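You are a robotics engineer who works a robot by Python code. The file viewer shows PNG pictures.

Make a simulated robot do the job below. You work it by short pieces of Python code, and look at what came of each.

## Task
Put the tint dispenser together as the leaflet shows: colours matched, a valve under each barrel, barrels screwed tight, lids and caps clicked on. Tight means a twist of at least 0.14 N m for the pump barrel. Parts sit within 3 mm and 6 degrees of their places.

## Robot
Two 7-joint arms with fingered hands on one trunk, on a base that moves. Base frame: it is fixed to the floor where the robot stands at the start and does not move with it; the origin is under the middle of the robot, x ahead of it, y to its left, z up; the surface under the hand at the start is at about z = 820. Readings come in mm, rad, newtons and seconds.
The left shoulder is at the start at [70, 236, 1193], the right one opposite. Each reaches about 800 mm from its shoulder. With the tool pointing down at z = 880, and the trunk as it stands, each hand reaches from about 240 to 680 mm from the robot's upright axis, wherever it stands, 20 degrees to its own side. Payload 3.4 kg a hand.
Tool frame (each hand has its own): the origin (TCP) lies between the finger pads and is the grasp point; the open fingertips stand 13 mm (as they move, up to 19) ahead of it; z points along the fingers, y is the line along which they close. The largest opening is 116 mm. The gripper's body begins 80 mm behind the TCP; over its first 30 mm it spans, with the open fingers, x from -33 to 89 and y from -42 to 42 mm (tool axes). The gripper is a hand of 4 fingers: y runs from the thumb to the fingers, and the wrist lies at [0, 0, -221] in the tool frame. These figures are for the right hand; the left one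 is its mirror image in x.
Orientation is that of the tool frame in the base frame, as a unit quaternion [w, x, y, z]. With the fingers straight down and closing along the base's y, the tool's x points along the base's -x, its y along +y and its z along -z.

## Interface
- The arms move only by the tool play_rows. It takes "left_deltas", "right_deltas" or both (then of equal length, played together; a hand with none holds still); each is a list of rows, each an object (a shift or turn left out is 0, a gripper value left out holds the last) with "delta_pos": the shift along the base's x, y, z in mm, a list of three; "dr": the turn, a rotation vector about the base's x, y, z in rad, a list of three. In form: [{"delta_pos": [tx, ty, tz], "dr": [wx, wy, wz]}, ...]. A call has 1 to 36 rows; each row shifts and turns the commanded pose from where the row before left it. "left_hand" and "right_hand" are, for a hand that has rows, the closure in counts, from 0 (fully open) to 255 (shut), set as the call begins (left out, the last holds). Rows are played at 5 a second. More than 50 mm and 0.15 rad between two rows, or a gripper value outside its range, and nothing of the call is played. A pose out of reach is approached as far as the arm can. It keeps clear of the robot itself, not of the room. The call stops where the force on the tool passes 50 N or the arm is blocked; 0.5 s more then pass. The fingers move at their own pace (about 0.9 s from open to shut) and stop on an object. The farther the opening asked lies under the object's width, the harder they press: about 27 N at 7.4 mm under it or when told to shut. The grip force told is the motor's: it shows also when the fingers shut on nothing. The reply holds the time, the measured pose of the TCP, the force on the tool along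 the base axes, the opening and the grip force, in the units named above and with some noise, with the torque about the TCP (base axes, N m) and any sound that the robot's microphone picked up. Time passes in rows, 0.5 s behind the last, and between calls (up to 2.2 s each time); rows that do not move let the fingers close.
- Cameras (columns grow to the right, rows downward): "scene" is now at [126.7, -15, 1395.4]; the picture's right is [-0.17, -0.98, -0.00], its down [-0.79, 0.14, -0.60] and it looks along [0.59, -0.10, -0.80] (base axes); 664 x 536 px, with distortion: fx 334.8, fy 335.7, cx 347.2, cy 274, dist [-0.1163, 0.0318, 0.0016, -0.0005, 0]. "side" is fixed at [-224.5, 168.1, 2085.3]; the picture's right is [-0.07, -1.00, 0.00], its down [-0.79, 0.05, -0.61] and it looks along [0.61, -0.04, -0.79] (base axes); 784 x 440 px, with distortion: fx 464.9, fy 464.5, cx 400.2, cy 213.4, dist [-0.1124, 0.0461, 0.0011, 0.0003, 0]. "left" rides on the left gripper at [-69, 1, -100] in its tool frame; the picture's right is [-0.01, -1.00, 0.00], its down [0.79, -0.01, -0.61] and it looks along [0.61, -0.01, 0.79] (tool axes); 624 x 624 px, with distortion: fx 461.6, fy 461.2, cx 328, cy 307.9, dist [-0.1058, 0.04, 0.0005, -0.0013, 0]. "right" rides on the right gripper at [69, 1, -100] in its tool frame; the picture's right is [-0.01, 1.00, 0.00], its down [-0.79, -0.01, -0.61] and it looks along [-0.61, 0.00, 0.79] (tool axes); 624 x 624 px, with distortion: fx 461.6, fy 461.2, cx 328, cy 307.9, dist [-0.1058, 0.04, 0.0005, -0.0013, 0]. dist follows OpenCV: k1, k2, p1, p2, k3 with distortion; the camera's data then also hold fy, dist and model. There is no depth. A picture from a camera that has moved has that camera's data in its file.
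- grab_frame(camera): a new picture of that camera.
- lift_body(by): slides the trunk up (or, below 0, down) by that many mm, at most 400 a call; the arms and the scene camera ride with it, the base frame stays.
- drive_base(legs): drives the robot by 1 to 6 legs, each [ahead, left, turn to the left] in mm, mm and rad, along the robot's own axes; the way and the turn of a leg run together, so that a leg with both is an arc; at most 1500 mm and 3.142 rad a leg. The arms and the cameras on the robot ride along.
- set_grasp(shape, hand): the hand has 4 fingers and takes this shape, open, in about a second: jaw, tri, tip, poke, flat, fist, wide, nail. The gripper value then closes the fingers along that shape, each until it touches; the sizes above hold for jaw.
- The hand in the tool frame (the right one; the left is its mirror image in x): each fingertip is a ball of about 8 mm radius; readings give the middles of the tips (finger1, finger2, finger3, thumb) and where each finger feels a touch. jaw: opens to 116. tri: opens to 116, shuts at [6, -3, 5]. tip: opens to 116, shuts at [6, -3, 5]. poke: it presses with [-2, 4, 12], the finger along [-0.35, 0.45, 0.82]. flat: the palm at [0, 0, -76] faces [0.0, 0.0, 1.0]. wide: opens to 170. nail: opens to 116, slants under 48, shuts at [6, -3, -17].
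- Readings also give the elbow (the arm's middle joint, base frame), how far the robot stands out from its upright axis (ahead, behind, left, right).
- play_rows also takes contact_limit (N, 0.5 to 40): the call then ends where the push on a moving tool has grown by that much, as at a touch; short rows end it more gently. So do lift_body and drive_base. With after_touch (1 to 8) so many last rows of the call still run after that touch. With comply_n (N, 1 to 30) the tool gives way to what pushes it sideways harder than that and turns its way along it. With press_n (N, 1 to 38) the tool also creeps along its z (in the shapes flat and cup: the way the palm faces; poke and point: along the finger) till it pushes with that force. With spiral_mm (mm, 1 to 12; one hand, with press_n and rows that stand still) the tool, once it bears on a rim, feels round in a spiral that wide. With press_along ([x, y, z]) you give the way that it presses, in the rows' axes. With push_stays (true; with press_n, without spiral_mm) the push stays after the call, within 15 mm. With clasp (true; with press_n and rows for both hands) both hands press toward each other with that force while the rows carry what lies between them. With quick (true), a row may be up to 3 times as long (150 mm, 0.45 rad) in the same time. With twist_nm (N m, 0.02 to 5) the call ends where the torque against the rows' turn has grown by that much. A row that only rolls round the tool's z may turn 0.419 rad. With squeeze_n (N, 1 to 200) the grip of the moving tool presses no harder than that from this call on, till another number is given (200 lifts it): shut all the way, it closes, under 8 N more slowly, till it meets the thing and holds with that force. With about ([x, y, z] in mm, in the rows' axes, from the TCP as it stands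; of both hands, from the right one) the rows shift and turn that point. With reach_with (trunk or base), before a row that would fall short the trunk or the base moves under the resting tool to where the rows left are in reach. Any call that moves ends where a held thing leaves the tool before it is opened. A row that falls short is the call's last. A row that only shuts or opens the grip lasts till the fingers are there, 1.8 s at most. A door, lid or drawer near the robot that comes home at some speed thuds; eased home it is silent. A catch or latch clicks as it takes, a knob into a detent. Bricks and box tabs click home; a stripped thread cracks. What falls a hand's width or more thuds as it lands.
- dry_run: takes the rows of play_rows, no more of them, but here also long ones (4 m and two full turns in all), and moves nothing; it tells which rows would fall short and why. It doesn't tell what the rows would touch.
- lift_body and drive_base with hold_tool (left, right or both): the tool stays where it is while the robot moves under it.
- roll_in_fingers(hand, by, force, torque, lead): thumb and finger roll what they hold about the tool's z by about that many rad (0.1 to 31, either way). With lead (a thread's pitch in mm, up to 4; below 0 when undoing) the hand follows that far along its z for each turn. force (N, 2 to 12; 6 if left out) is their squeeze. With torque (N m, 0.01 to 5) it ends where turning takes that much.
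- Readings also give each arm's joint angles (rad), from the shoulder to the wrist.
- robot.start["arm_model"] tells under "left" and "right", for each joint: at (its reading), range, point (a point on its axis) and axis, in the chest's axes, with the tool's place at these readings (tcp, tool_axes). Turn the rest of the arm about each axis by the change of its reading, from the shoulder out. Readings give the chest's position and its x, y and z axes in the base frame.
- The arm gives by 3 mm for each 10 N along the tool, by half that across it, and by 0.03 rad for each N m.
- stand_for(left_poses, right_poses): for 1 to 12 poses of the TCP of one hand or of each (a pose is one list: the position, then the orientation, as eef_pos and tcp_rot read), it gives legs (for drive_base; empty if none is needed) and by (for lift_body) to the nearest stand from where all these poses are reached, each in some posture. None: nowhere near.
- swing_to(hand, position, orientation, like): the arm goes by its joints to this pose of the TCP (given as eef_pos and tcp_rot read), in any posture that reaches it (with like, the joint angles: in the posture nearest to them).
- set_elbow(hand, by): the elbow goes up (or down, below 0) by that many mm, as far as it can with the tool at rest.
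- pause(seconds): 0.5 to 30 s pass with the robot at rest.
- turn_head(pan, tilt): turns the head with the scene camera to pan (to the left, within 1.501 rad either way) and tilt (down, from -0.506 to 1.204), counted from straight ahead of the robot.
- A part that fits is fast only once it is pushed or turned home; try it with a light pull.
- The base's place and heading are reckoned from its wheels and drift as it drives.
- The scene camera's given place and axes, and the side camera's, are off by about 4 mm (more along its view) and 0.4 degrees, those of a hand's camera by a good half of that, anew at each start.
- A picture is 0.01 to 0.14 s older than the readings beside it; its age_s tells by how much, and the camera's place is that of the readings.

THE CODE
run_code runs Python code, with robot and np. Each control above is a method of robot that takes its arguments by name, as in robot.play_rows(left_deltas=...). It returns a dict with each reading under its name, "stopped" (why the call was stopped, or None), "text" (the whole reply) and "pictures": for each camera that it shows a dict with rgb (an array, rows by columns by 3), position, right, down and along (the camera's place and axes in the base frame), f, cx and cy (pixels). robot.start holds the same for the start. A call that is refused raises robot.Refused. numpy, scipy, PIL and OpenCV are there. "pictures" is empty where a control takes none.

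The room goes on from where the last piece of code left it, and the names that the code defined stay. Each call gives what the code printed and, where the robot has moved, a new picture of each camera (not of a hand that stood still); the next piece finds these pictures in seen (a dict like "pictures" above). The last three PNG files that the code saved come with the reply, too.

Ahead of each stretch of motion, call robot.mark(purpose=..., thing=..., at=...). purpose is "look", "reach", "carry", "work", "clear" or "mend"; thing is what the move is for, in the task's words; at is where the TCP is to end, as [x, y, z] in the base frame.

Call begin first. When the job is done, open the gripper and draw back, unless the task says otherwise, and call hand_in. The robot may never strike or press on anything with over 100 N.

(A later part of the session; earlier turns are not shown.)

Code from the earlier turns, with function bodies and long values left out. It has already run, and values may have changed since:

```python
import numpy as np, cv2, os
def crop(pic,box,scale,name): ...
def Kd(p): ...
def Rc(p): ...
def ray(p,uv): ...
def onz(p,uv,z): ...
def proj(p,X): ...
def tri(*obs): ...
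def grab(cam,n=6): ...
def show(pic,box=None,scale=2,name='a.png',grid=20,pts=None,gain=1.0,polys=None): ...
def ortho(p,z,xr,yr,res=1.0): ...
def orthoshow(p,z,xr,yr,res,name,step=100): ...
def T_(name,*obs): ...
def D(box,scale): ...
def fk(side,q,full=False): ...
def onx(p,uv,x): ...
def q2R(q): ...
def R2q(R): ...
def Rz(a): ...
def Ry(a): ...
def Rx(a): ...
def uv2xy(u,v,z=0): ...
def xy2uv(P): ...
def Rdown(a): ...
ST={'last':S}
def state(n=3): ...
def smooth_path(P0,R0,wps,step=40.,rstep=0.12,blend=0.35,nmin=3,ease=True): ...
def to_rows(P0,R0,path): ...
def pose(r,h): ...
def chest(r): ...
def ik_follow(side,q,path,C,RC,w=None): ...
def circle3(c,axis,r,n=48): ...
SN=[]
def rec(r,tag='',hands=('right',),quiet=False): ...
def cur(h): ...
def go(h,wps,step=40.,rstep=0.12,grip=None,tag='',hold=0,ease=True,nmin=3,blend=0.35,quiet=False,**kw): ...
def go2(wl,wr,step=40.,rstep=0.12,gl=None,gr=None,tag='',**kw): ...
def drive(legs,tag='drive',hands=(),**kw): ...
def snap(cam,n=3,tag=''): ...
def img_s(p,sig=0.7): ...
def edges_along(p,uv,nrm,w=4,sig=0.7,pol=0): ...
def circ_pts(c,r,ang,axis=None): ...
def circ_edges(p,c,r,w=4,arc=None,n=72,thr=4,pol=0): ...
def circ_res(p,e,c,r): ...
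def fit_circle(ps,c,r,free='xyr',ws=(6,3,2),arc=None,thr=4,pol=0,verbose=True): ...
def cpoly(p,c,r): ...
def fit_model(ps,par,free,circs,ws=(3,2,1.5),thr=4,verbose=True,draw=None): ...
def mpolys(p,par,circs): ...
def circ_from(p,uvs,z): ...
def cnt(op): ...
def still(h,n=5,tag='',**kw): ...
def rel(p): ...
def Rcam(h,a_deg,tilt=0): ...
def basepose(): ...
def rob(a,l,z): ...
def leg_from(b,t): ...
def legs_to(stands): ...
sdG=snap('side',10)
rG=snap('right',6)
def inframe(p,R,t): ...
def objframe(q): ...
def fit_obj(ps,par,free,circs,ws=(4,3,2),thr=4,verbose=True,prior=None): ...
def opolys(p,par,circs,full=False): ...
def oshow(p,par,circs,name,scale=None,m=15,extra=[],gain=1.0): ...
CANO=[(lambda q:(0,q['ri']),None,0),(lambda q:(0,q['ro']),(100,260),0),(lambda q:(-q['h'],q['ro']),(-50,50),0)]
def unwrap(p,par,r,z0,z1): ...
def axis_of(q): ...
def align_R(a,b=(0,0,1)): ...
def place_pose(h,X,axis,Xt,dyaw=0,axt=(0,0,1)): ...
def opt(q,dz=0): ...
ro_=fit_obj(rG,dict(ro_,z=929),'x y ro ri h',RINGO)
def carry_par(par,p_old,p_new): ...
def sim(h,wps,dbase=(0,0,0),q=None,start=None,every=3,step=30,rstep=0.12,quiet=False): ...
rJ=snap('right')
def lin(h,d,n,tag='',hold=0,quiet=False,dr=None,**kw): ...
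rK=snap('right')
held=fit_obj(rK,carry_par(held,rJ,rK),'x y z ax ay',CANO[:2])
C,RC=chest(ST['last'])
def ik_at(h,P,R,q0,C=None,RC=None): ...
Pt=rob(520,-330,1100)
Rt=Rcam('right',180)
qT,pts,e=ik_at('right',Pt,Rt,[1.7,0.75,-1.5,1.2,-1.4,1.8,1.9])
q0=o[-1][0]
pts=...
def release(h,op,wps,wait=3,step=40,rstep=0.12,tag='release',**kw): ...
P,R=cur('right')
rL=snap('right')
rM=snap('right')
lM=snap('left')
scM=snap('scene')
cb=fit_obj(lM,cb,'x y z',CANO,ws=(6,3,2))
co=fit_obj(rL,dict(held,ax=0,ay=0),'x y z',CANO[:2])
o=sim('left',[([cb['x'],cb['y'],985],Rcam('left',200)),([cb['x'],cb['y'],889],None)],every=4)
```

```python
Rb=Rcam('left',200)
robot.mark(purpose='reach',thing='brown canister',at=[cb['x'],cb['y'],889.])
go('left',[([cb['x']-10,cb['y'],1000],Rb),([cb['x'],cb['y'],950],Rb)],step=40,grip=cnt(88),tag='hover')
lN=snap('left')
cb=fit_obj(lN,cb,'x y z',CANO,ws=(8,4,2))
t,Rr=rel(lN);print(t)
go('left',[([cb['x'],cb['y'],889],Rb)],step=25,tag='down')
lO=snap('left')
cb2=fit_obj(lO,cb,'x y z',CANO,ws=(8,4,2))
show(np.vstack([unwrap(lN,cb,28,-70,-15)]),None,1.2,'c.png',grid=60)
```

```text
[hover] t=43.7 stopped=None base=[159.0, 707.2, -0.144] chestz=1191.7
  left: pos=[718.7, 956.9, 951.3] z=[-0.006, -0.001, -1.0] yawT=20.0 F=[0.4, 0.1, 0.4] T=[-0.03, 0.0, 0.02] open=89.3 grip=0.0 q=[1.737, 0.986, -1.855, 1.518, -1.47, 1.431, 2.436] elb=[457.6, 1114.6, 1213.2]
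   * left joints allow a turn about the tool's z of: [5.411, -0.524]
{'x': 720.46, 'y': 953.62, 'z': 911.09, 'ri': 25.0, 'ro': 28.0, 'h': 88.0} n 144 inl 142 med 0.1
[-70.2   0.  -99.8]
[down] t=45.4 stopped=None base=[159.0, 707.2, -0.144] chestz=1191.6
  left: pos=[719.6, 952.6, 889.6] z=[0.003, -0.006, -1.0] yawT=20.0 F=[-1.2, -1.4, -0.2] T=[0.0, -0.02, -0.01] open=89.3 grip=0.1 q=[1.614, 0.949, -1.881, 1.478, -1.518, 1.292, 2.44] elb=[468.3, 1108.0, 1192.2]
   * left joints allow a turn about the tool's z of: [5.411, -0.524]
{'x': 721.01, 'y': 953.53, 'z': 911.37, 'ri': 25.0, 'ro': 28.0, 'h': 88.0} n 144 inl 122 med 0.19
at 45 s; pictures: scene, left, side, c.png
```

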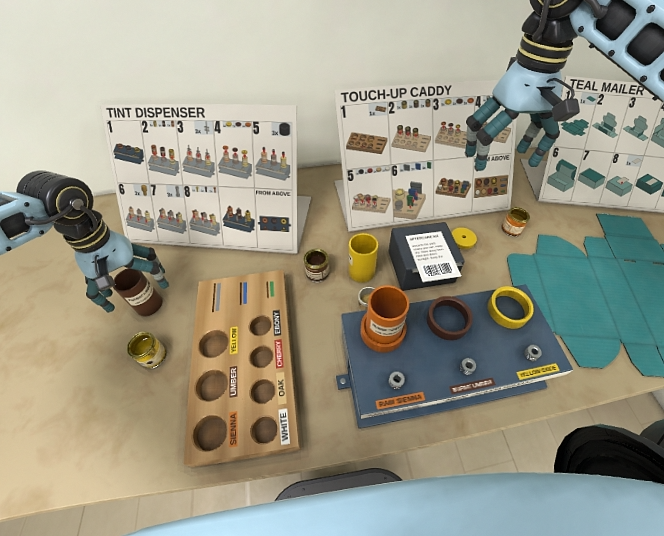

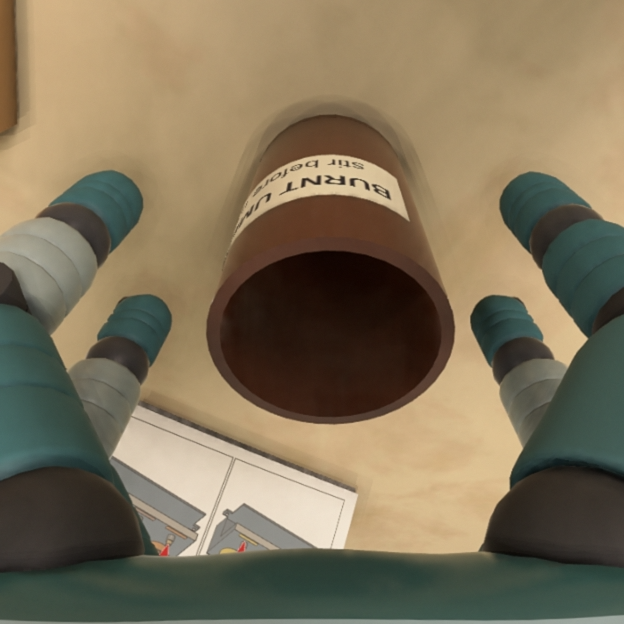

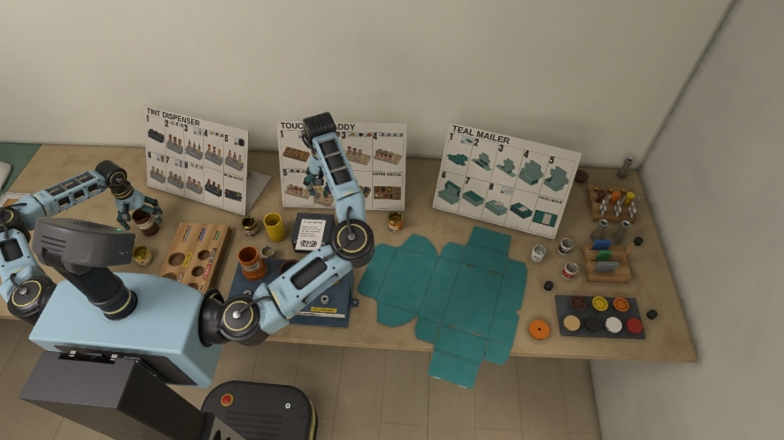

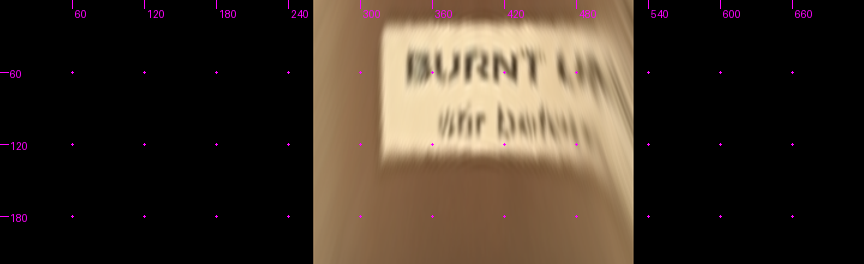

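```python
still('left',4,'close',left_hand=255,squeeze_n=20);print(ST['last']['left_fingertips'])
lP=snap('left')
hb=fit_obj(lP,dict(cb2,ax=0,ay=0),'x y z ax ay',CANO,ws=(8,4,2))
tgt=uv2xy(413,497,0)
robot.mark(purpose='carry',thing='brown canister',at=[float(tgt[0]),float(tgt[1]),978.])
P,R=cur('left')
w=[(P+[0,0,70],R),(rob(450,180,1080),Rcam('left',175)),(rob(365,40,1095),Rcam('left',146))]
o=sim('left',w,every=30)
go('left',w,step=45,tag='lift')
drive(legs_to([(50,470,0)]),hands=('left',))
lQ=snap('left');rQ=snap('right');scQ=snap('scene')
```

```text
[close] t=48.4 stopped=None base=[159.0, 707.2, -0.144] chestz=1191.6
  left: pos=[719.6, 952.6, 889.4] z=[0.003, -0.006, -1.0] yawT=20.0 F=[0.4, -0.1, -1.2] T=[0.03, -0.01, -0.02] open=35.4 grip=14.3 q=[1.614, 0.949, -1.881, 1.48, -1.518, 1.292, 2.44] elb=[468.3, 1108.0, 1192.2]
   * left_mean force: [-0.04, 0.09, 0.13]
   * left_touch: [[-15.9, 19.1, 4.6], [17.3, 24.7, 4.1], [17.3, -24.4, 3.8], [-16.3, -16.7, 3.5]]
   * right_mean force: [-0.08, 0.0, 0.09]
   * left joints allow a turn about the tool's z of: [5.411, -0.524]
[[-18.8, 22.7, 3.6], [19.4, 29.6, 3.7], [18.8, -29.1, 4.6], [-19.7, -21.5, 4.2]]
{'x': 718.55, 'y': 950.34, 'z': 913.92, 'ri': 25.0, 'ro': 28.0, 'h': 88.0, 'ax': -2.19, 'ay': -0.12} n 124 inl 103 med 0.14
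l [ 585.9 1040.2  899.1] [1.63, 0.95, -1.87, 1.48, -1.51, 1.32, 2.44] elbow [ 315.2 1163.  1193.4] 0.0
l [ 428.5  758.5 1095. ] [1.96, 0.48, -1.56, 1.92, -1.18, 1.63, 2.44] elbow [ 369.9 1056.4 1288.8] 0.0
[lift] t=51.8 stopped=None base=[159.0, 707.2, -0.144] chestz=1191.7
  left: pos=[525.5, 693.0, 1093.2] z=[0.004, -0.001, -1.0] yawT=-33.9 F=[-0.7, 0.1, -0.2] T=[0.0, 0.02, 0.04] open=34.2 grip=19.9 q=[1.977, 0.483, -1.573, 1.941, -1.175, 1.614, 2.449] elb=[505.0, 1000.0, 1292.9]
   * left_touch: [[-15.4, 18.1, 4.3], [15.8, 24.9, 4.6], [17.9, -24.5, 4.1], [-15.7, -17.1, 4.1]]
   * left joints allow a turn about the tool's z of: [5.411, -1.396]
[drive] t=54.7 stopped=None base=[116.9, 456.5, -0.131] chestz=1191.6
  left: pos=[479.8, 447.6, 1094.5] z=[0.002, -0.001, -1.0] yawT=-33.3 F=[0.2, -1.2, 0.0] T=[0.0, -0.02, -0.03] open=34.2 grip=14.0 q=[1.976, 0.483, -1.571, 1.941, -1.173, 1.614, 2.449] elb=[458.0, 751.3, 1290.3]
   * left_touch: [[-14.6, 17.5, 4.4], [16.5, 25.1, 3.7], [17.6, -24.9, 4.1], [-15.6, -17.6, 4.2]]
at 55 s; pictures: scene, right, left, side
```

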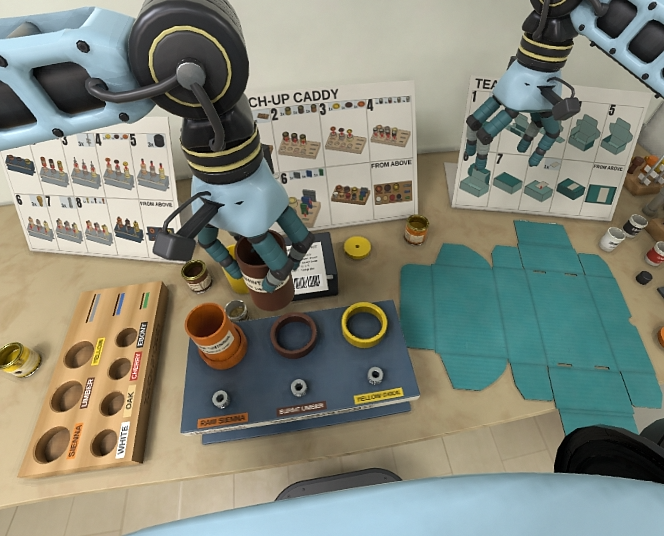

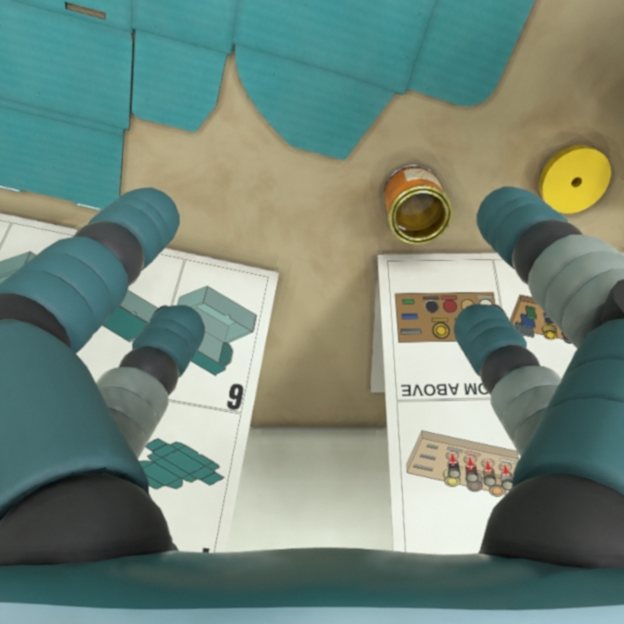

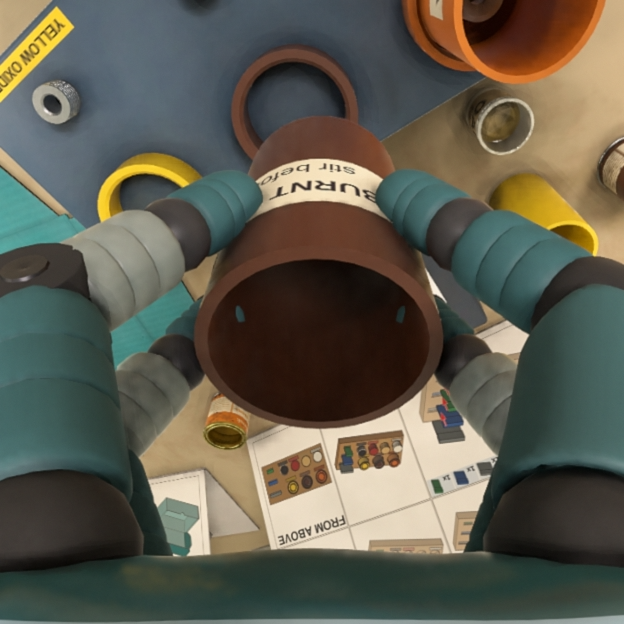

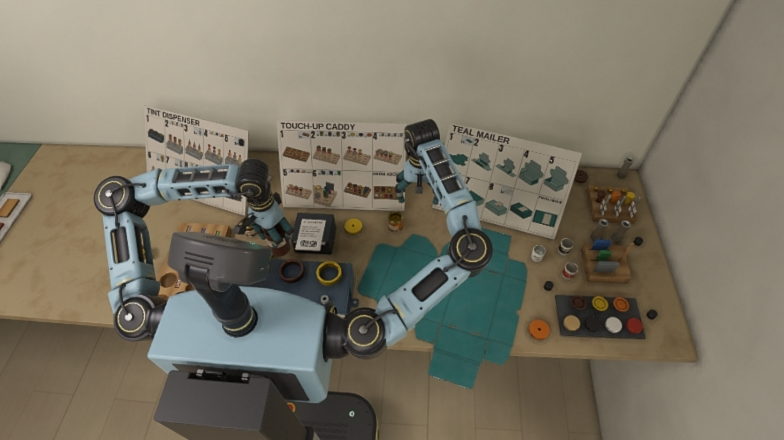

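```python
hb=fit_obj(lQ,carry_par(hb,lP,lQ),'x y z ax ay',CANO,ws=(10,6,3,2))
c_,r_=circ_from(lQ,[(232,112),(358,105),(293,45),(250,65)],932);print(c_,r_)
RINGN=[(lambda q:(0,q['ro']),(-100,100),0)]
rb=fit_obj(lQ,dict(ro_,x=c_[0],y=c_[1],z=932),'x y z',RINGN,ws=(5,3,2))
oshow(lQ,hb,CANO,'a.png',extra=opolys(lQ,rb,RINGN))
print(opt(hb,-88),cur('left')[0])
show(np.vstack([unwrap(lQ,hb,28,-70,-15)]),None,1.2,'c.png',grid=60)
```

```text
{'x': 477.28, 'y': 447.16, 'z': 1118.36, 'ri': 25.0, 'ro': 28.0, 'h': 88.0, 'ax': -2.08, 'ay': 1.83} n 123 inl 101 med 0.24
[466.4 436.1 932. ] 34.520133082467225
{'x': 467.39, 'y': 434.33, 'z': 930.82, 'ro': 34.98, 'ri': 28.58, 'h': 20.06} n 43 inl 43 med 0.11
[ 479.1  445.5 1030.4] [ 479.8  447.6 1094.5]
at 55 s; pictures: a.png, c.png
```

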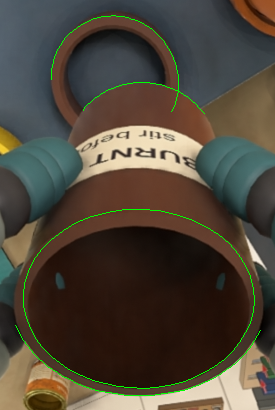

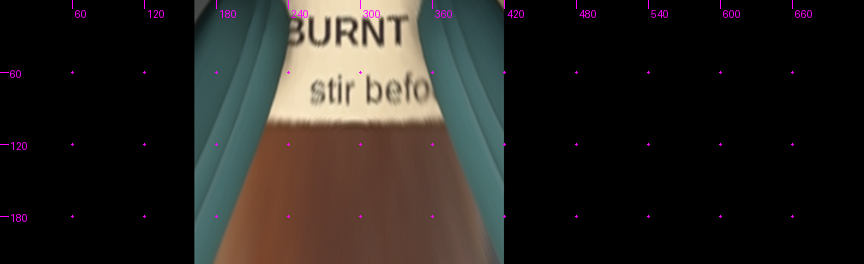

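```python
def circ_known(p,uvs,r,z0,z1):
    from scipy.optimize import brentq
    z=brentq(lambda z:circ_from(p,uvs,z)[1]-r,z0,z1);return circ_from(p,uvs,z)[0]
c_=circ_known(lQ,[(208,335),(430,340),(318,260),(318,418)],25,1050,1150);print(c_)
CANF=[(lambda q:(0,q['ri']),None,0),(lambda q:(0,q['ro']),None,0),(lambda q:(-q['h'],q['ro']),(-50,50),0)]
hb=fit_obj(lQ,dict(hb,x=c_[0],y=c_[1],z=c_[2],ax=0,ay=0),'x y z ax ay',CANF,ws=(4,3,2),thr=2)
oshow(lQ,hb,CANF,'a.png',scale=3,gain=1.5)
print(opt(hb,-88),cur('left')[0])
```

```text
[ 481.4  443.7 1114.3]
{'x': 480.41, 'y': 444.33, 'z': 1116.32, 'ri': 25.0, 'ro': 28.0, 'h': 88.0, 'ax': 1.3, 'ay': -1.22} n 140 inl 136 med 0.13
[ 479.3  445.4 1028.3] [ 479.8  447.6 1094.5]
at 55 s; pictures: a.png
```

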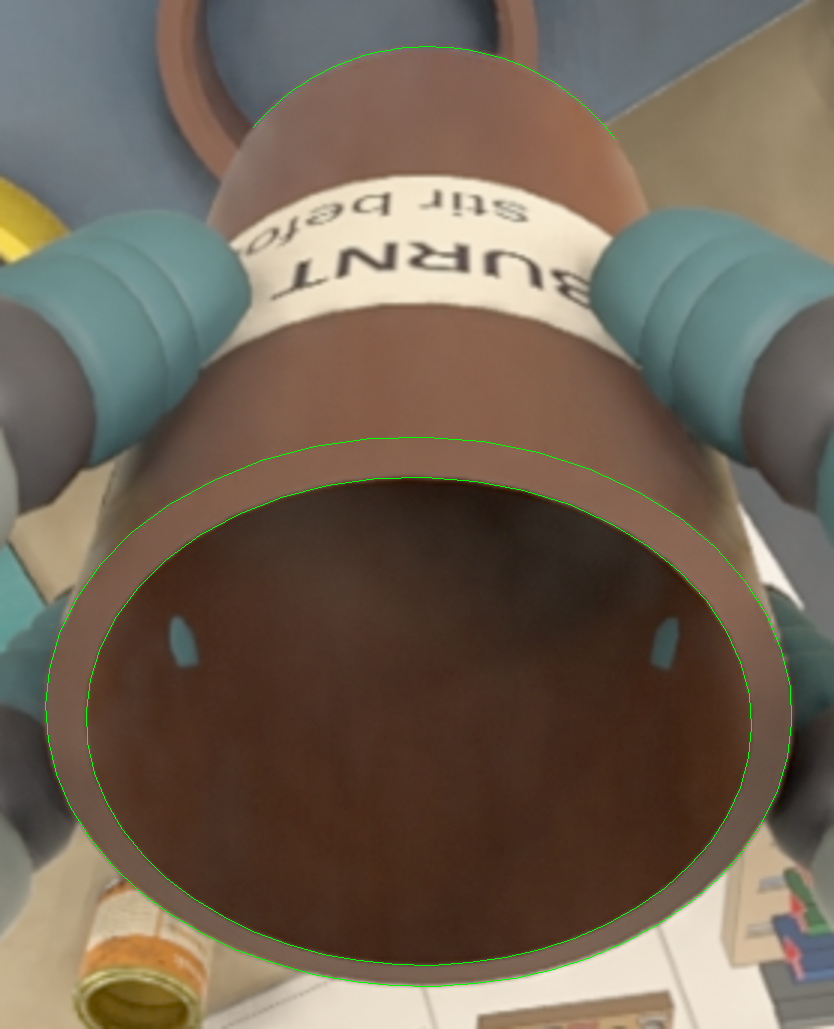

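```python
Pn,Rn=place_pose('left',opt(hb,-88),axis_of(hb),[rb['x'],rb['y'],rb['z']+10],0)
go('left',[(Pn+[0,0,40],Rn),(Pn,Rn)],step=25,tag='over ring')
lR=snap('left')
hb=fit_obj(lR,carry_par(hb,lQ,lR),'x y z ax ay',CANF,ws=(3,2),thr=2)
RINGN=[(lambda q:(0,q['ro']),(-70,70),0)]
rb=fit_obj(lR,rb,'x y z',RINGN,ws=(5,3,2),thr=2)
b=opt(hb,-88);print('bottom',b)
show(lR,(200,30,460,250),3,'a.png',grid=0,polys=opolys(lR,hb,CANF)+opolys(lR,rb,RINGN),gain=1.4)
e=np.array([rb['x'],rb['y']])-b[:2];print('err',e)
if np.linalg.norm(e)<2.0:
    lin('left',[e[0],e[1],-5],2,'insert',quiet=True)
    lin('left',[0,0,-(b[2]-5-(rb['z']-20))-4],10,'insert',contact_limit=8)
    lS=snap('left')
    hb=fit_obj(lS,carry_par(hb,lR,lS),'x y z ax ay',CANF[:2],ws=(3,2),thr=2);print(opt(hb,-88))
```

```text
[over ring] t=57.5 stopped=None base=[116.9, 456.5, -0.131] chestz=1191.6
  left: pos=[468.2, 438.4, 1005.4] z=[0.012, -0.009, -1.0] yawT=-33.3 F=[0.1, -0.3, -0.5] T=[0.03, -0.01, -0.01] open=33.3 grip=13.6 q=[1.848, 0.463, -1.703, 2.054, -1.37, 1.442, 2.548] elb=[470.9, 745.3, 1256.9]
   * left_touch: [[-14.8, 18.8, 3.6], [16.9, 24.4, 4.3], [16.9, -24.5, 3.9], [-14.5, -16.7, 3.8]]
   * left joints allow a turn about the tool's z of: [5.585, -1.396]
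{'x': 466.64, 'y': 436.27, 'z': 1028.51, 'ri': 25.0, 'ro': 28.0, 'h': 88.0, 'ax': 0.15, 'ay': 0.09} n 143 inl 140 med 0.12
{'x': 467.22, 'y': 435.04, 'z': 931.64, 'ro': 34.98, 'ri': 28.58, 'h': 20.06} n 39 inl 34 med 0.18
bottom [466.5 436.2 940.5]
err [ 0.7 -1.2]
[insert] t=61.5 stopped=stopped in row 10 (left hand): the force on the tool changed by as much as was asked; the commanded pose now lies on the row's line, as far along as the tool got base=[116.9, 456.5, -0.131] chestz=1191.4
  left: pos=[470.2, 438.0, 978.2] z=[0.009, -0.01, -1.0] yawT=-33.3 F=[-0.9, 0.4, -0.6] T=[0.01, 0.0, 0.02] open=33.7 grip=19.8 q=[1.803, 0.454, -1.751, 2.058, -1.438, 1.398, 2.559] elb=[474.7, 743.7, 1247.9]
   * left_touch: [[-14.2, 17.6, 3.8], [17.5, 24.5, 4.3], [16.9, -24.5, 3.9], [-16.3, -16.7, 3.7]]
   * left joints allow a turn about the tool's z of: [5.411, -1.396]
   * stopped in row 10 (left hand): the force on the tool changed by as much as was asked; the commanded pose now lies on the row's line, as far along as the tool got
{'x': 469.2, 'y': 436.38, 'z': 1000.21, 'ri': 25.0, 'ro': 28.0, 'h': 88.0, 'ax': 0.67, 'ay': -0.0} n 96 inl 93 med 0.1
[468.6 436.4 912.2]
at 62 s; pictures: scene, left, side, a.png
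```

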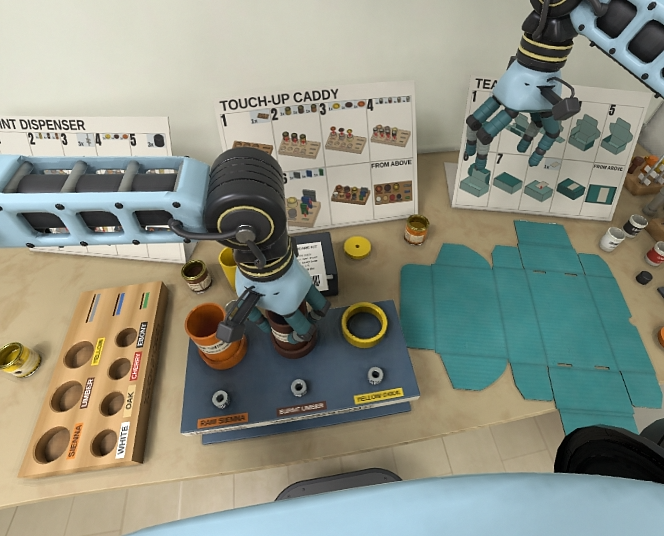

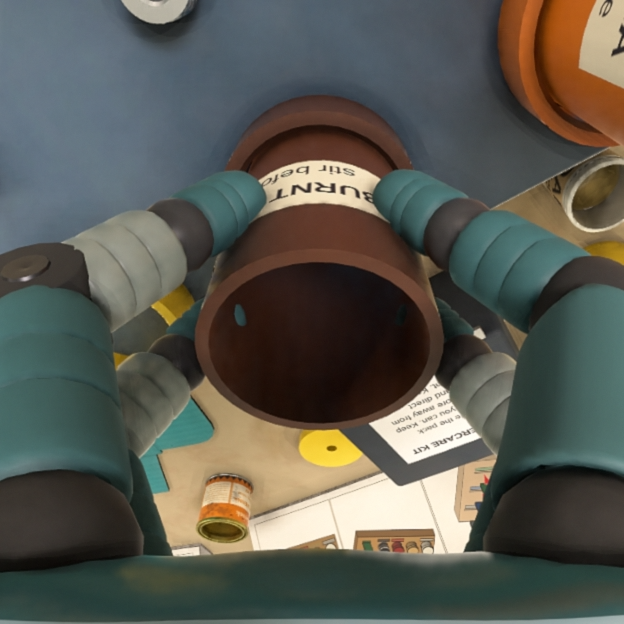

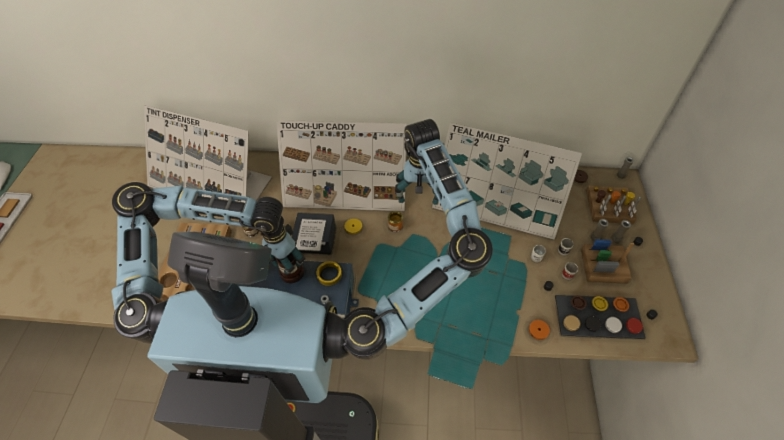

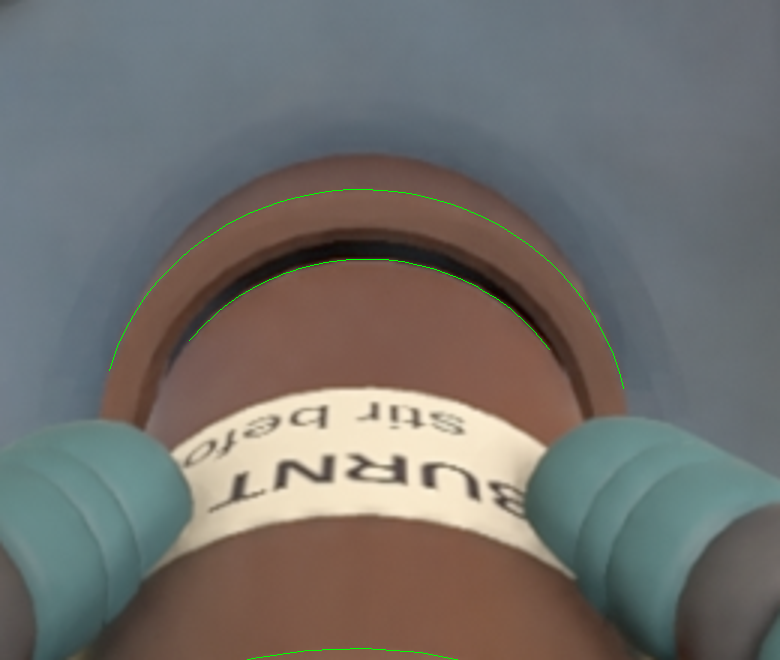

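```python
for a,b in [((563,25),(394,248)),((522,193),(390,229)),((360,16),(455,268)),((361,193),(440,222))]:
    X,res=tri((rM,a),(scM,b));print(xy2uv(X),res)
print('tin brown',xy2uv(onz(scQ,(195,270),870)),'small tin',xy2uv(onz(lQ,(504,125),862)))
print('yellow',xy2uv(onz(scM,(363.5,243),908)),xy2uv(onz(rG,(491,332),908)), xy2uv(onz(sdG,(272.5,220),908)))
show(scM,(290,200,490,320),5,'a.png')
```

```text
[551.7 533.7 923.6] [26.1 26.1]
[648.9 529.8 892. ] [5.5 5.5]
[541.6 414.3 869.2] [10.4 10.4]
[652.9 414.2 888.1] [7.9 7.9]
tin brown [622.3 688.8 870. ] small tin [500.8 602.1 862. ]
yellow [612.8 597.6 908. ] [595.4 594.3 908. ] [599.9 600.2 908. ]
at 62 s; pictures: a.png
```

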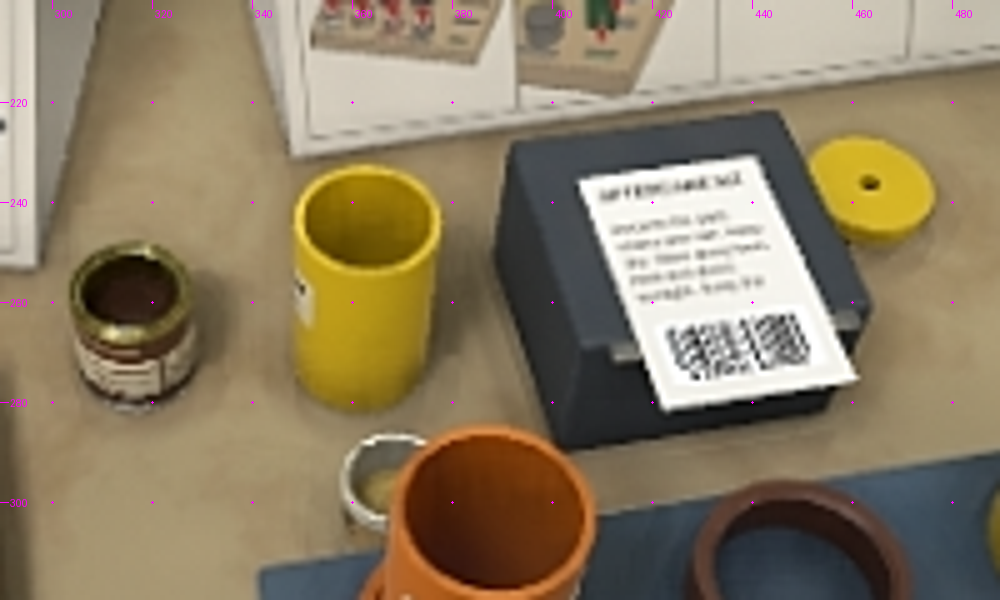

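```python
P,R=cur('left');Y=uv2xy(592,595,0);Ry_=Rcam('left',28)
w=[(P+[0,0,70],R),(uv2xy(520,560,1060),Rcam('left',85)),(Y+[0,0,1010],Ry_),(Y+[0,0,965],Ry_)]
o=sim('left',w+[(Y+[0,0,893],Ry_),(Y+[0,0,1090],Rcam('left',45)),(uv2xy(480,450,1095),Rcam('left',120)),(uv2xy(408,385,1060),Rcam('left',165)),(uv2xy(408,385,980),Rcam('left',165))],every=7)
if max(x[2] for x in o)<0.5:
    robot.mark(purpose='clear',thing='brown canister',at=[float(x) for x in P+[0,0,70]])
    release('left',74,w[:1])
    lT=snap('left')
    robot.mark(purpose='reach',thing='yellow canister',at=[float(Y[0]),float(Y[1]),893.])
    go('left',w[1:],step=40,rstep=0.14,tag='hover')
    lU=snap('left')
```

```text
l [407.5 496.9 988. ] [1.81, 0.45, -1.73, 2.03, -1.41, 1.42, 2.54] elbow [ 369.7  799.1 1248.6] 0.0
l [ 464.6  528.9 1054.2] [1.85, 0.52, -1.61, 1.84, -1.32, 1.6, 1.76] elbow [ 359.9  816.4 1258.8] 0.0
l [ 541.4  570.4 1045.1] [1.77, 0.52, -1.6, 1.56, -1.4, 1.64, 0.66] elbow [ 364.1  817.  1239.7] 0.0
l [592. 595. 978.] [1.64, 0.48, -1.64, 1.35, -1.51, 1.54, -0.22] elbow [ 372.8  806.8 1205.7] 0.0
l [ 592.   595.  1014.6] [1.69, 0.48, -1.61, 1.34, -1.47, 1.61, -0.04] elbow [ 372.   805.5 1221.3] 0.0
l [ 547.1  536.8 1092. ] [1.84, 0.38, -1.56, 1.42, -1.34, 1.72, 0.78] elbow [ 372.3  781.4 1262.2] 0.0
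l [ 476.   446.7 1092.7] [1.91, 0.2, -1.58, 1.52, -1.24, 1.64, 1.89] elbow [ 375.9  733.  1282.7] 0.0
l [ 408.  385. 1039.] [1.93, 0.04, -1.68, 1.64, -1.22, 1.46, 2.86] elbow [ 376.2  687.3 1285.1] 0.0
l [408. 385. 980.] [1.85, 0.02, -1.78, 1.67, -1.31, 1.35, 2.89] elbow [ 383.5  683.1 1260.6] 0.0
[release] t=64.3 stopped=None base=[116.9, 456.5, -0.131] chestz=1191.6
  left: pos=[468.6, 436.9, 1046.0] z=[0.012, -0.009, -1.0] yawT=-33.3 F=[0.4, 0.3, -0.2] T=[0.0, 0.03, 0.0] open=73.3 grip=0.1 q=[1.901, 0.464, -1.625, 2.023, -1.281, 1.52, 2.529] elb=[466.3, 745.6, 1271.8]
   * left joints allow a turn about the tool's z of: [5.585, -0.524]
[hover] t=68.5 stopped=None base=[116.9, 456.5, -0.131] chestz=1188.3
  left: pos=[665.5, 511.6, 967.5] z=[-0.008, -0.001, -1.0] yawT=-151.8 F=[-0.5, -0.4, 0.3] T=[-0.03, -0.05, 0.0] open=73.3 grip=0.0 q=[1.625, 0.499, -1.649, 1.374, -1.51, 1.527, -0.213] elb=[476.7, 753.3, 1200.2]
   * left joints allow a turn about the tool's z of: [2.618, -3.142]
at 68 s; pictures: scene, left, side
```

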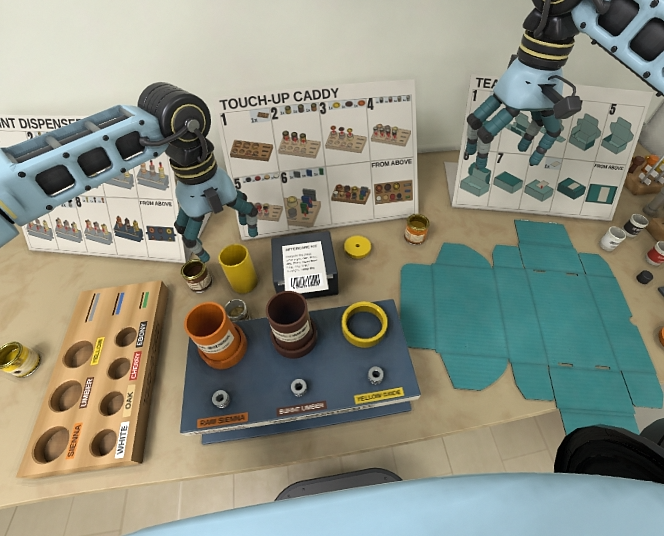

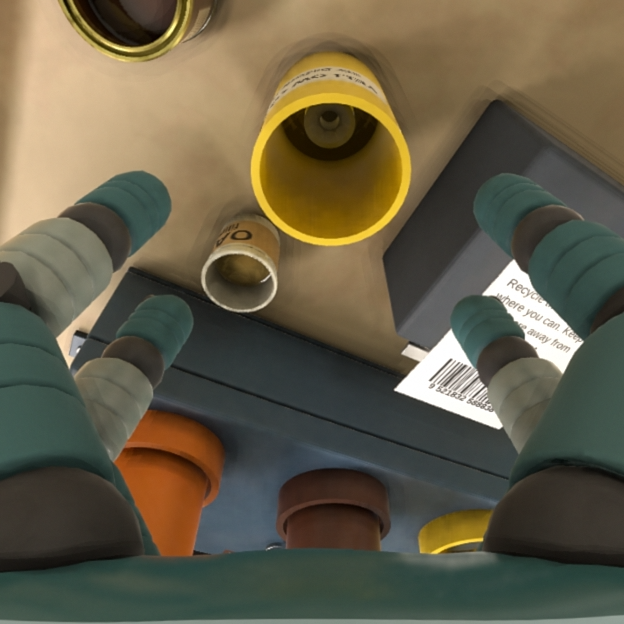

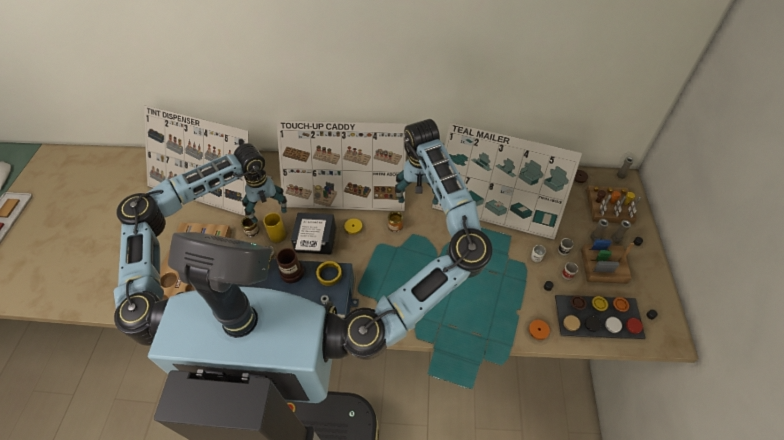

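```python
DEL={'left':np.array([4.5,0.5,3.0]),'right':np.array([2.0,0.5,0.0])}
def calib(p):
    h=p['cam']
    if h in DEL:
        if 'pos0' not in p: p['pos0']=np.array(p['position'],float)
        p['position']=p['pos0']+pose(p['read'],h)[1]@DEL[h]
    return p
def snap(cam,n=3,tag=''):
    p=grab(cam,n); p['cam']=cam;p['stand']=ST['stand'];p['tag']=tag;p['read']={k:v for k,v in ST['last'].items() if k not in('pictures','text')}
    SN.append(p); p['id']=len(SN)-1; return calib(p)
for p in SN: calib(p)
c_=circ_known(lU,[(260,170),(401,170),(331,102),(331,237)],25,880,940)
cy=fit_obj(lU,dict(x=c_[0],y=c_[1],z=c_[2],ri=25,ro=28,h=88),'x y z',CANF,ws=(4,3,2))
fit_obj(lU,dict(cy,ax=0,ay=0),'x y z ax ay',CANF,ws=(3,2))
print(xy2uv(opt(cy)))
print([xy2uv(onz(lU,uv,820)) for uv in [(384,260),(497,100)]])
for z in [880,890,900]: print(z,[xy2uv(onz(lU,uv,z)) for uv in [(400,335),(545,165)]])
show(unwrap(lU,cy,28,-70,-15),None,1.2,'c.png',grid=60)
show(lU,(370,80,624,400),2.5,'a.png',gain=1.5)
```

```text
{'x': 670.01, 'y': 513.12, 'z': 906.55, 'ri': 25.0, 'ro': 28.0, 'h': 88.0} n 144 inl 120 med 0.27
{'x': 670.13, 'y': 513.17, 'z': 906.68, 'ri': 25.0, 'ro': 28.0, 'h': 88.0, 'ax': 0.39, 'ay': 0.4} n 144 inl 141 med 0.19
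[595.5 598.  906.6]
[array([534.1, 526.1, 820. ]), array([642.3, 527.3, 820. ])]
880 [array([527.9, 519. , 880. ]), array([634.3, 517.9, 880. ])]
890 [array([534.6, 525. , 890. ]), array([635.1, 524. , 890. ])]
900 [array([541.3, 531. , 900. ]), array([635.9, 530.1, 900. ])]
at 68 s; pictures: c.png, a.png
```

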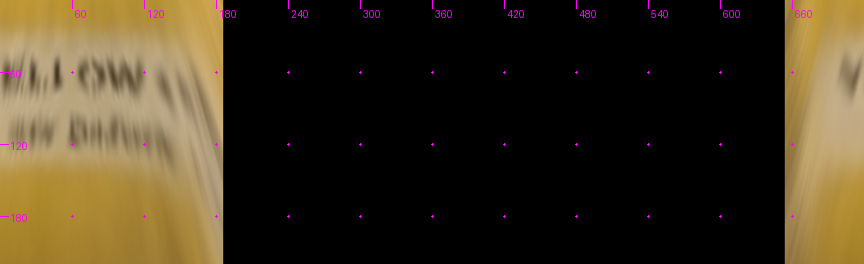

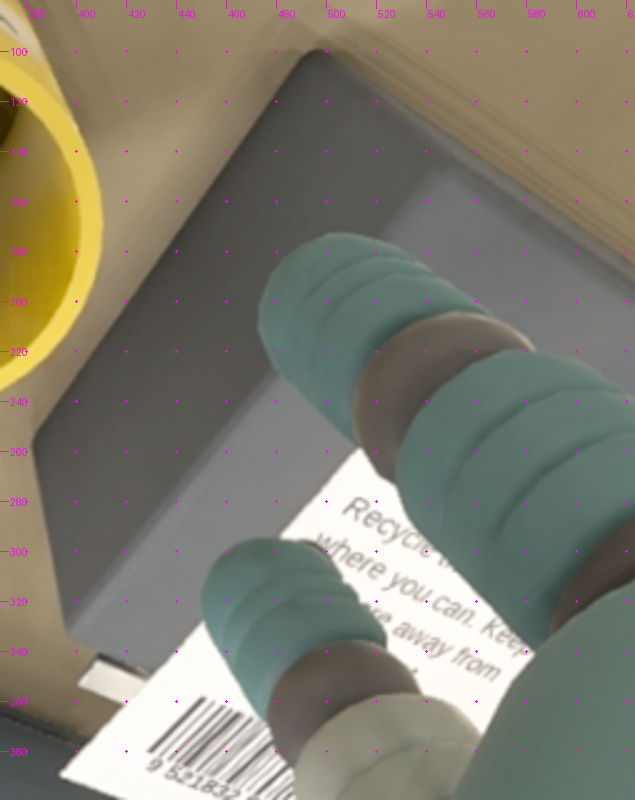

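```python
robot.mark(purpose='reach',thing='yellow canister',at=[cy['x'],cy['y'],891.])
go('left',[([cy['x'],cy['y'],935],Ry_),([cy['x'],cy['y'],891],Ry_)],step=25,tag='down',quiet=True)
lV=snap('left')
cy2=fit_obj(lV,cy,'x y z',CANF,ws=(8,4,3,2));print(cur('left')[0])
still('left',4,'close',left_hand=255,squeeze_n=20)
lW=snap('left')
hy=fit_obj(lW,dict(cy2,ax=0,ay=0),'x y z ax ay',CANF,ws=(6,4,3,2))
yr=np.array([468.6,436.4,0])+uv2xy(0,-110,0)
robot.mark(purpose='carry',thing='yellow canister',at=[float(yr[0]),float(yr[1]),978.])
P,R=cur('left')
go('left',[(P+[0,0,110],R),(uv2xy(560,500,1060),Rcam('left',75)),(uv2xy(470,400,1070),Rcam('left',125)),(yr+[0,0,1045],Rcam('left',153))],step=40,rstep=0.14,tag='carry')
lX=snap('left')
hy=fit_obj(lX,carry_par(hy,lW,lX),'x y z ax ay',CANF,ws=(5,3,2))
ry=fit_obj(lX,dict(ro_,x=yr[0]+3,y=yr[1]-3,z=929),'x y',RINGN,ws=(10,6,3))
ry=fit_obj(lX,ry,'x y z',RINGN,ws=(3,2))
show(lX,(200,20,460,250),3,'a.png',grid=0,polys=opolys(lX,hy,CANF)+opolys(lX,ry,RINGN))
show(unwrap(lX,hy,28,-70,-15),None,1.2,'c.png',grid=60)
```

```text
{'x': 670.94, 'y': 512.81, 'z': 908.43, 'ri': 25.0, 'ro': 28.0, 'h': 88.0} n 139 inl 119 med 0.25
[670.4 512.9 889.8]
[close] t=72.5 stopped=None base=[116.9, 456.5, -0.131] chestz=1188.3
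  left: pos=[670.5, 513.0, 889.6] z=[0.001, 0.004, -1.0] yawT=-152.4 F=[-0.2, -0.8, 0.3] T=[0.02, -0.02, -0.01] open=38.2 grip=13.7 q=[1.499, 0.469, -1.707, 1.318, -1.597, 1.391, -0.239] elb=[477.1, 745.2, 1168.4]
   * left_mean force: [-0.11, 0.05, -0.02]
   * left_touch: [[-15.1, 23.1, 3.7], [15.1, 24.9, 3.9], [17.1, -23.5, 5.2], [-14.9, -21.1, 3.4]]
   * right_mean force: [-0.13, -0.14, 0.1]
   * left joints allow a turn about the tool's z of: [2.618, -3.142]
{'x': 671.09, 'y': 512.8, 'z': 908.6, 'ri': 25.0, 'ro': 28.0, 'h': 88.0, 'ax': 2.38, 'ay': -2.01} n 65 inl 31 med 0.73
[carry] t=77.4 stopped=None base=[116.9, 456.5, -0.131] chestz=1192.1
  left: pos=[453.3, 327.9, 1045.7] z=[0.006, 0.005, -1.0] yawT=-27.0 F=[-0.4, -0.6, -1.3] T=[-0.02, 0.0, -0.01] open=38.2 grip=13.0 q=[1.881, 0.051, -1.613, 1.662, -1.271, 1.522, 2.691] elb=[469.2, 635.1, 1274.0]
   * left_touch: [[-16.0, 22.5, 4.3], [15.1, 24.5, 4.2], [17.2, -23.0, 3.7], [-16.0, -19.8, 3.2]]
   * left joints allow a turn about the tool's z of: [5.585, -0.349]
{'x': 454.68, 'y': 328.56, 'z': 1062.38, 'ri': 25.0, 'ro': 28.0, 'h': 88.0, 'ax': 0.41, 'ay': 3.09} n 87 inl 64 med 0.2
{'x': 456.58, 'y': 323.43, 'z': 929.0, 'ro': 34.98, 'ri': 28.58, 'h': 20.06} n 46 inl 46 med 0.12
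{'x': 456.62, 'y': 323.39, 'z': 928.64, 'ro': 34.98, 'ri': 28.58, 'h': 20.06} n 48 inl 48 med 0.12
at 77 s; pictures: scene, left, side, a.png, c.png
```

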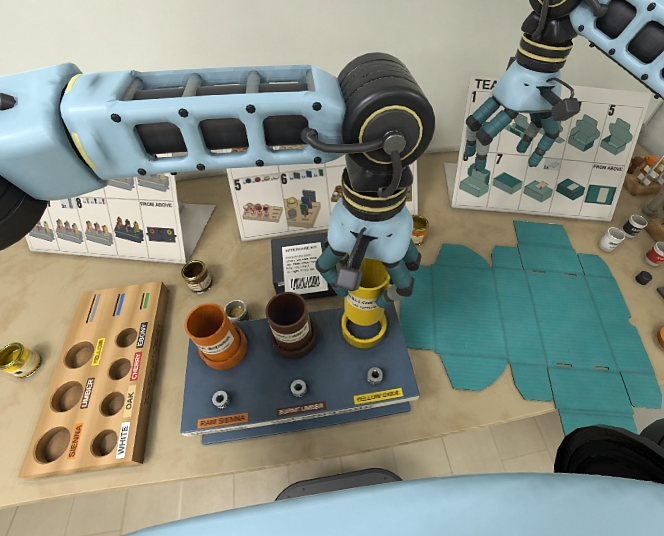

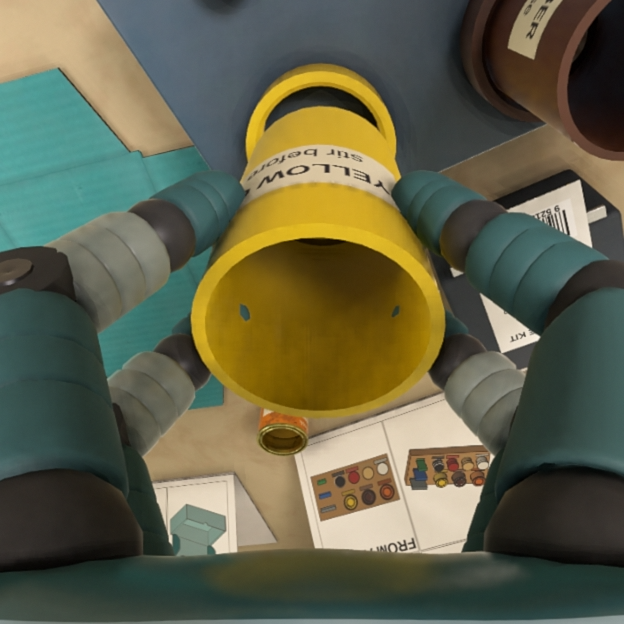

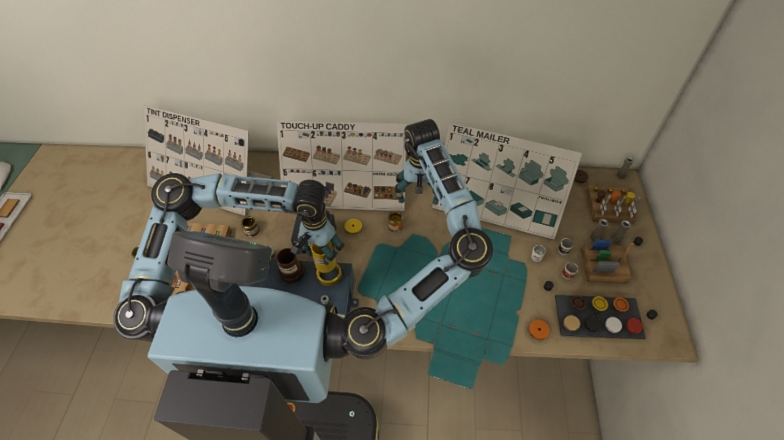

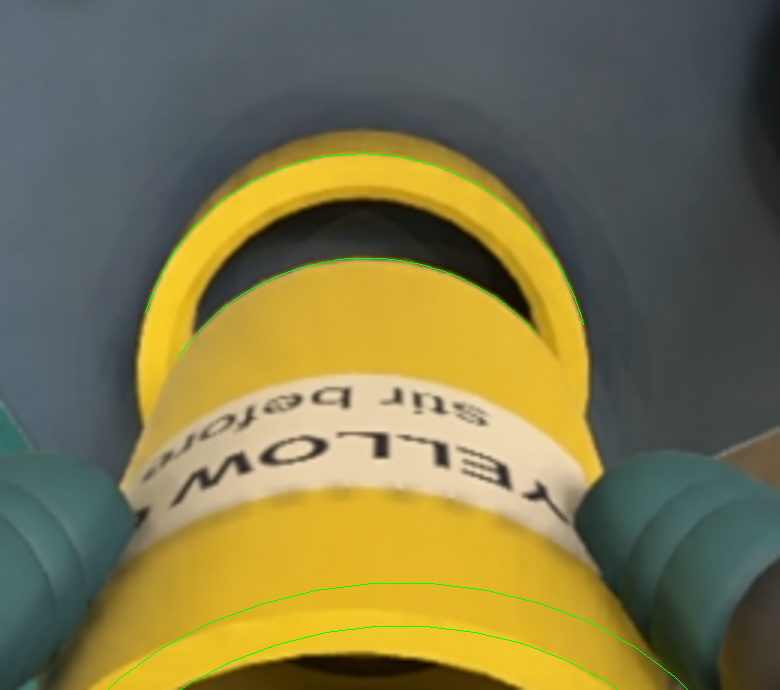

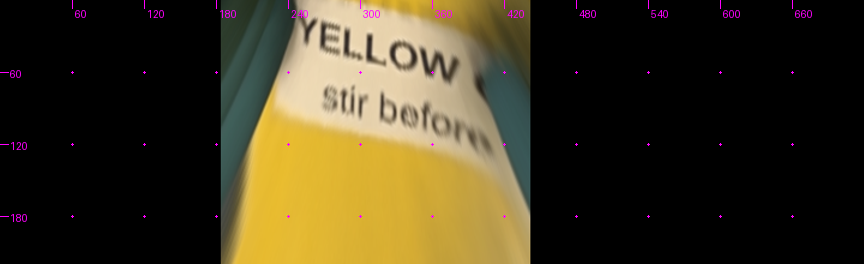

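```python
def grads(p,sig=1.0):
    key='_g%.1f'%sig
    if key not in p:
        I=np.sqrt(img_s(p,sig)+10)*16;p[key]=(np.gradient(I,axis=1).astype(np.float32),np.gradient(I,axis=0).astype(np.float32))
    return p[key]
def model_samples(p,par,circs,n=40):
    pp=inframe(p,*objframe(par));a0=np.arctan2(pp['position'][1],pp['position'][0]);R,t=objframe(par);X=[];X2=[]
    for fn,arc,_ in circs:
        dz,r=fn(par);a=a0+np.radians(np.linspace(*(arc or (0,360)),n if arc is None else max(8,int(n*(arc[1]-arc[0])/300)),endpoint=False))
        X.append(circ_pts([0,0,dz],r,a)@R.T+t);X2.append(circ_pts([0,0,dz],r,a+0.01)@R.T+t)
    X=np.vstack(X);X2=np.vstack(X2);tg=proj(p,X2)-proj(p,X);nr=np.c_[tg[:,1],-tg[:,0]];return X,nr/np.linalg.norm(nr,axis=1)[:,None]
def search_obj(p,par,circs,rad=6,dz=4,cap=5.0,sig=1.0,verbose=False):
    X,nr=model_samples(p,par,circs);gx,gy=grads(p,sig);c=opt(par);v=c-np.array(p['position']);dist=np.linalg.norm(v)
    st=max(dist/p['f']*1.0,rad/25.);g=np.arange(-rad,rad+1e-6,st);best=(-1,None)
    K,d=Kd(p)
    for z in (np.arange(-dz,dz+1e-6,max(1.0,dz/4.)) if dz else [0]):
        base=v/v[2]*z
        uv0=proj(p,X+base);Jx=proj(p,X+base+[1,0,0])-uv0;Jy=proj(p,X+base+[0,1,0])-uv0
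        A,B=np.meshgrid(g,g);A=A.ravel();B=B.ravel()
        U=(uv0[None]+A[:,None,None]*Jx[None]+B[:,None,None]*Jy[None]).astype(np.float32)
        a=cv2.remap(gx,U[...,0],U[...,1],cv2.INTER_LINEAR);b=cv2.remap(gy,U[...,0],U[...,1],cv2.INTER_LINEAR)
        s_=np.linalg.norm(a*nr[None,:,0,None]+b*nr[None,:,1,None],axis=-1);s_=(s_/(s_+cap)).mean(1)
        i=np.argmax(s_)
        if s_[i]>best[0]: best=(s_[i],base+[A[i],B[i],0])
    if verbose: print('search',round(float(best[0]),2),best[1])
    o=best[1];return dict(par,x=par['x']+o[0],y=par['y']+o[1],z=par['z']+o[2])
def find(p,par,circs,free='x y z',rad=6,dz=4,thr=3,**kw):
    return fit_obj(p,search_obj(p,par,circs,rad,dz if 'z' in free.split() else 0),free,circs,ws=(3,2,1.5),thr=thr,**kw)
P,R=cur('left')
hy=find(lX,dict(hy,x=P[0],y=P[1],z=P[2]+19,ax=0,ay=0),CANF,'x y z ax ay')
b=opt(hy,-88);print(b)
oshow(lX,hy,CANF,'a.png',scale=2)
show(unwrap(lX,hy,28,-70,-15),None,1.2,'c.png',grid=60)
```

```text
{'x': 453.97, 'y': 325.5, 'z': 1063.41, 'ri': 25.0, 'ro': 28.0, 'h': 88.0, 'ax': -0.18, 'ay': -0.69} n 144 inl 142 med 0.14
[454.1 326.1 975.4]
at 77 s; pictures: a.png, c.png
```

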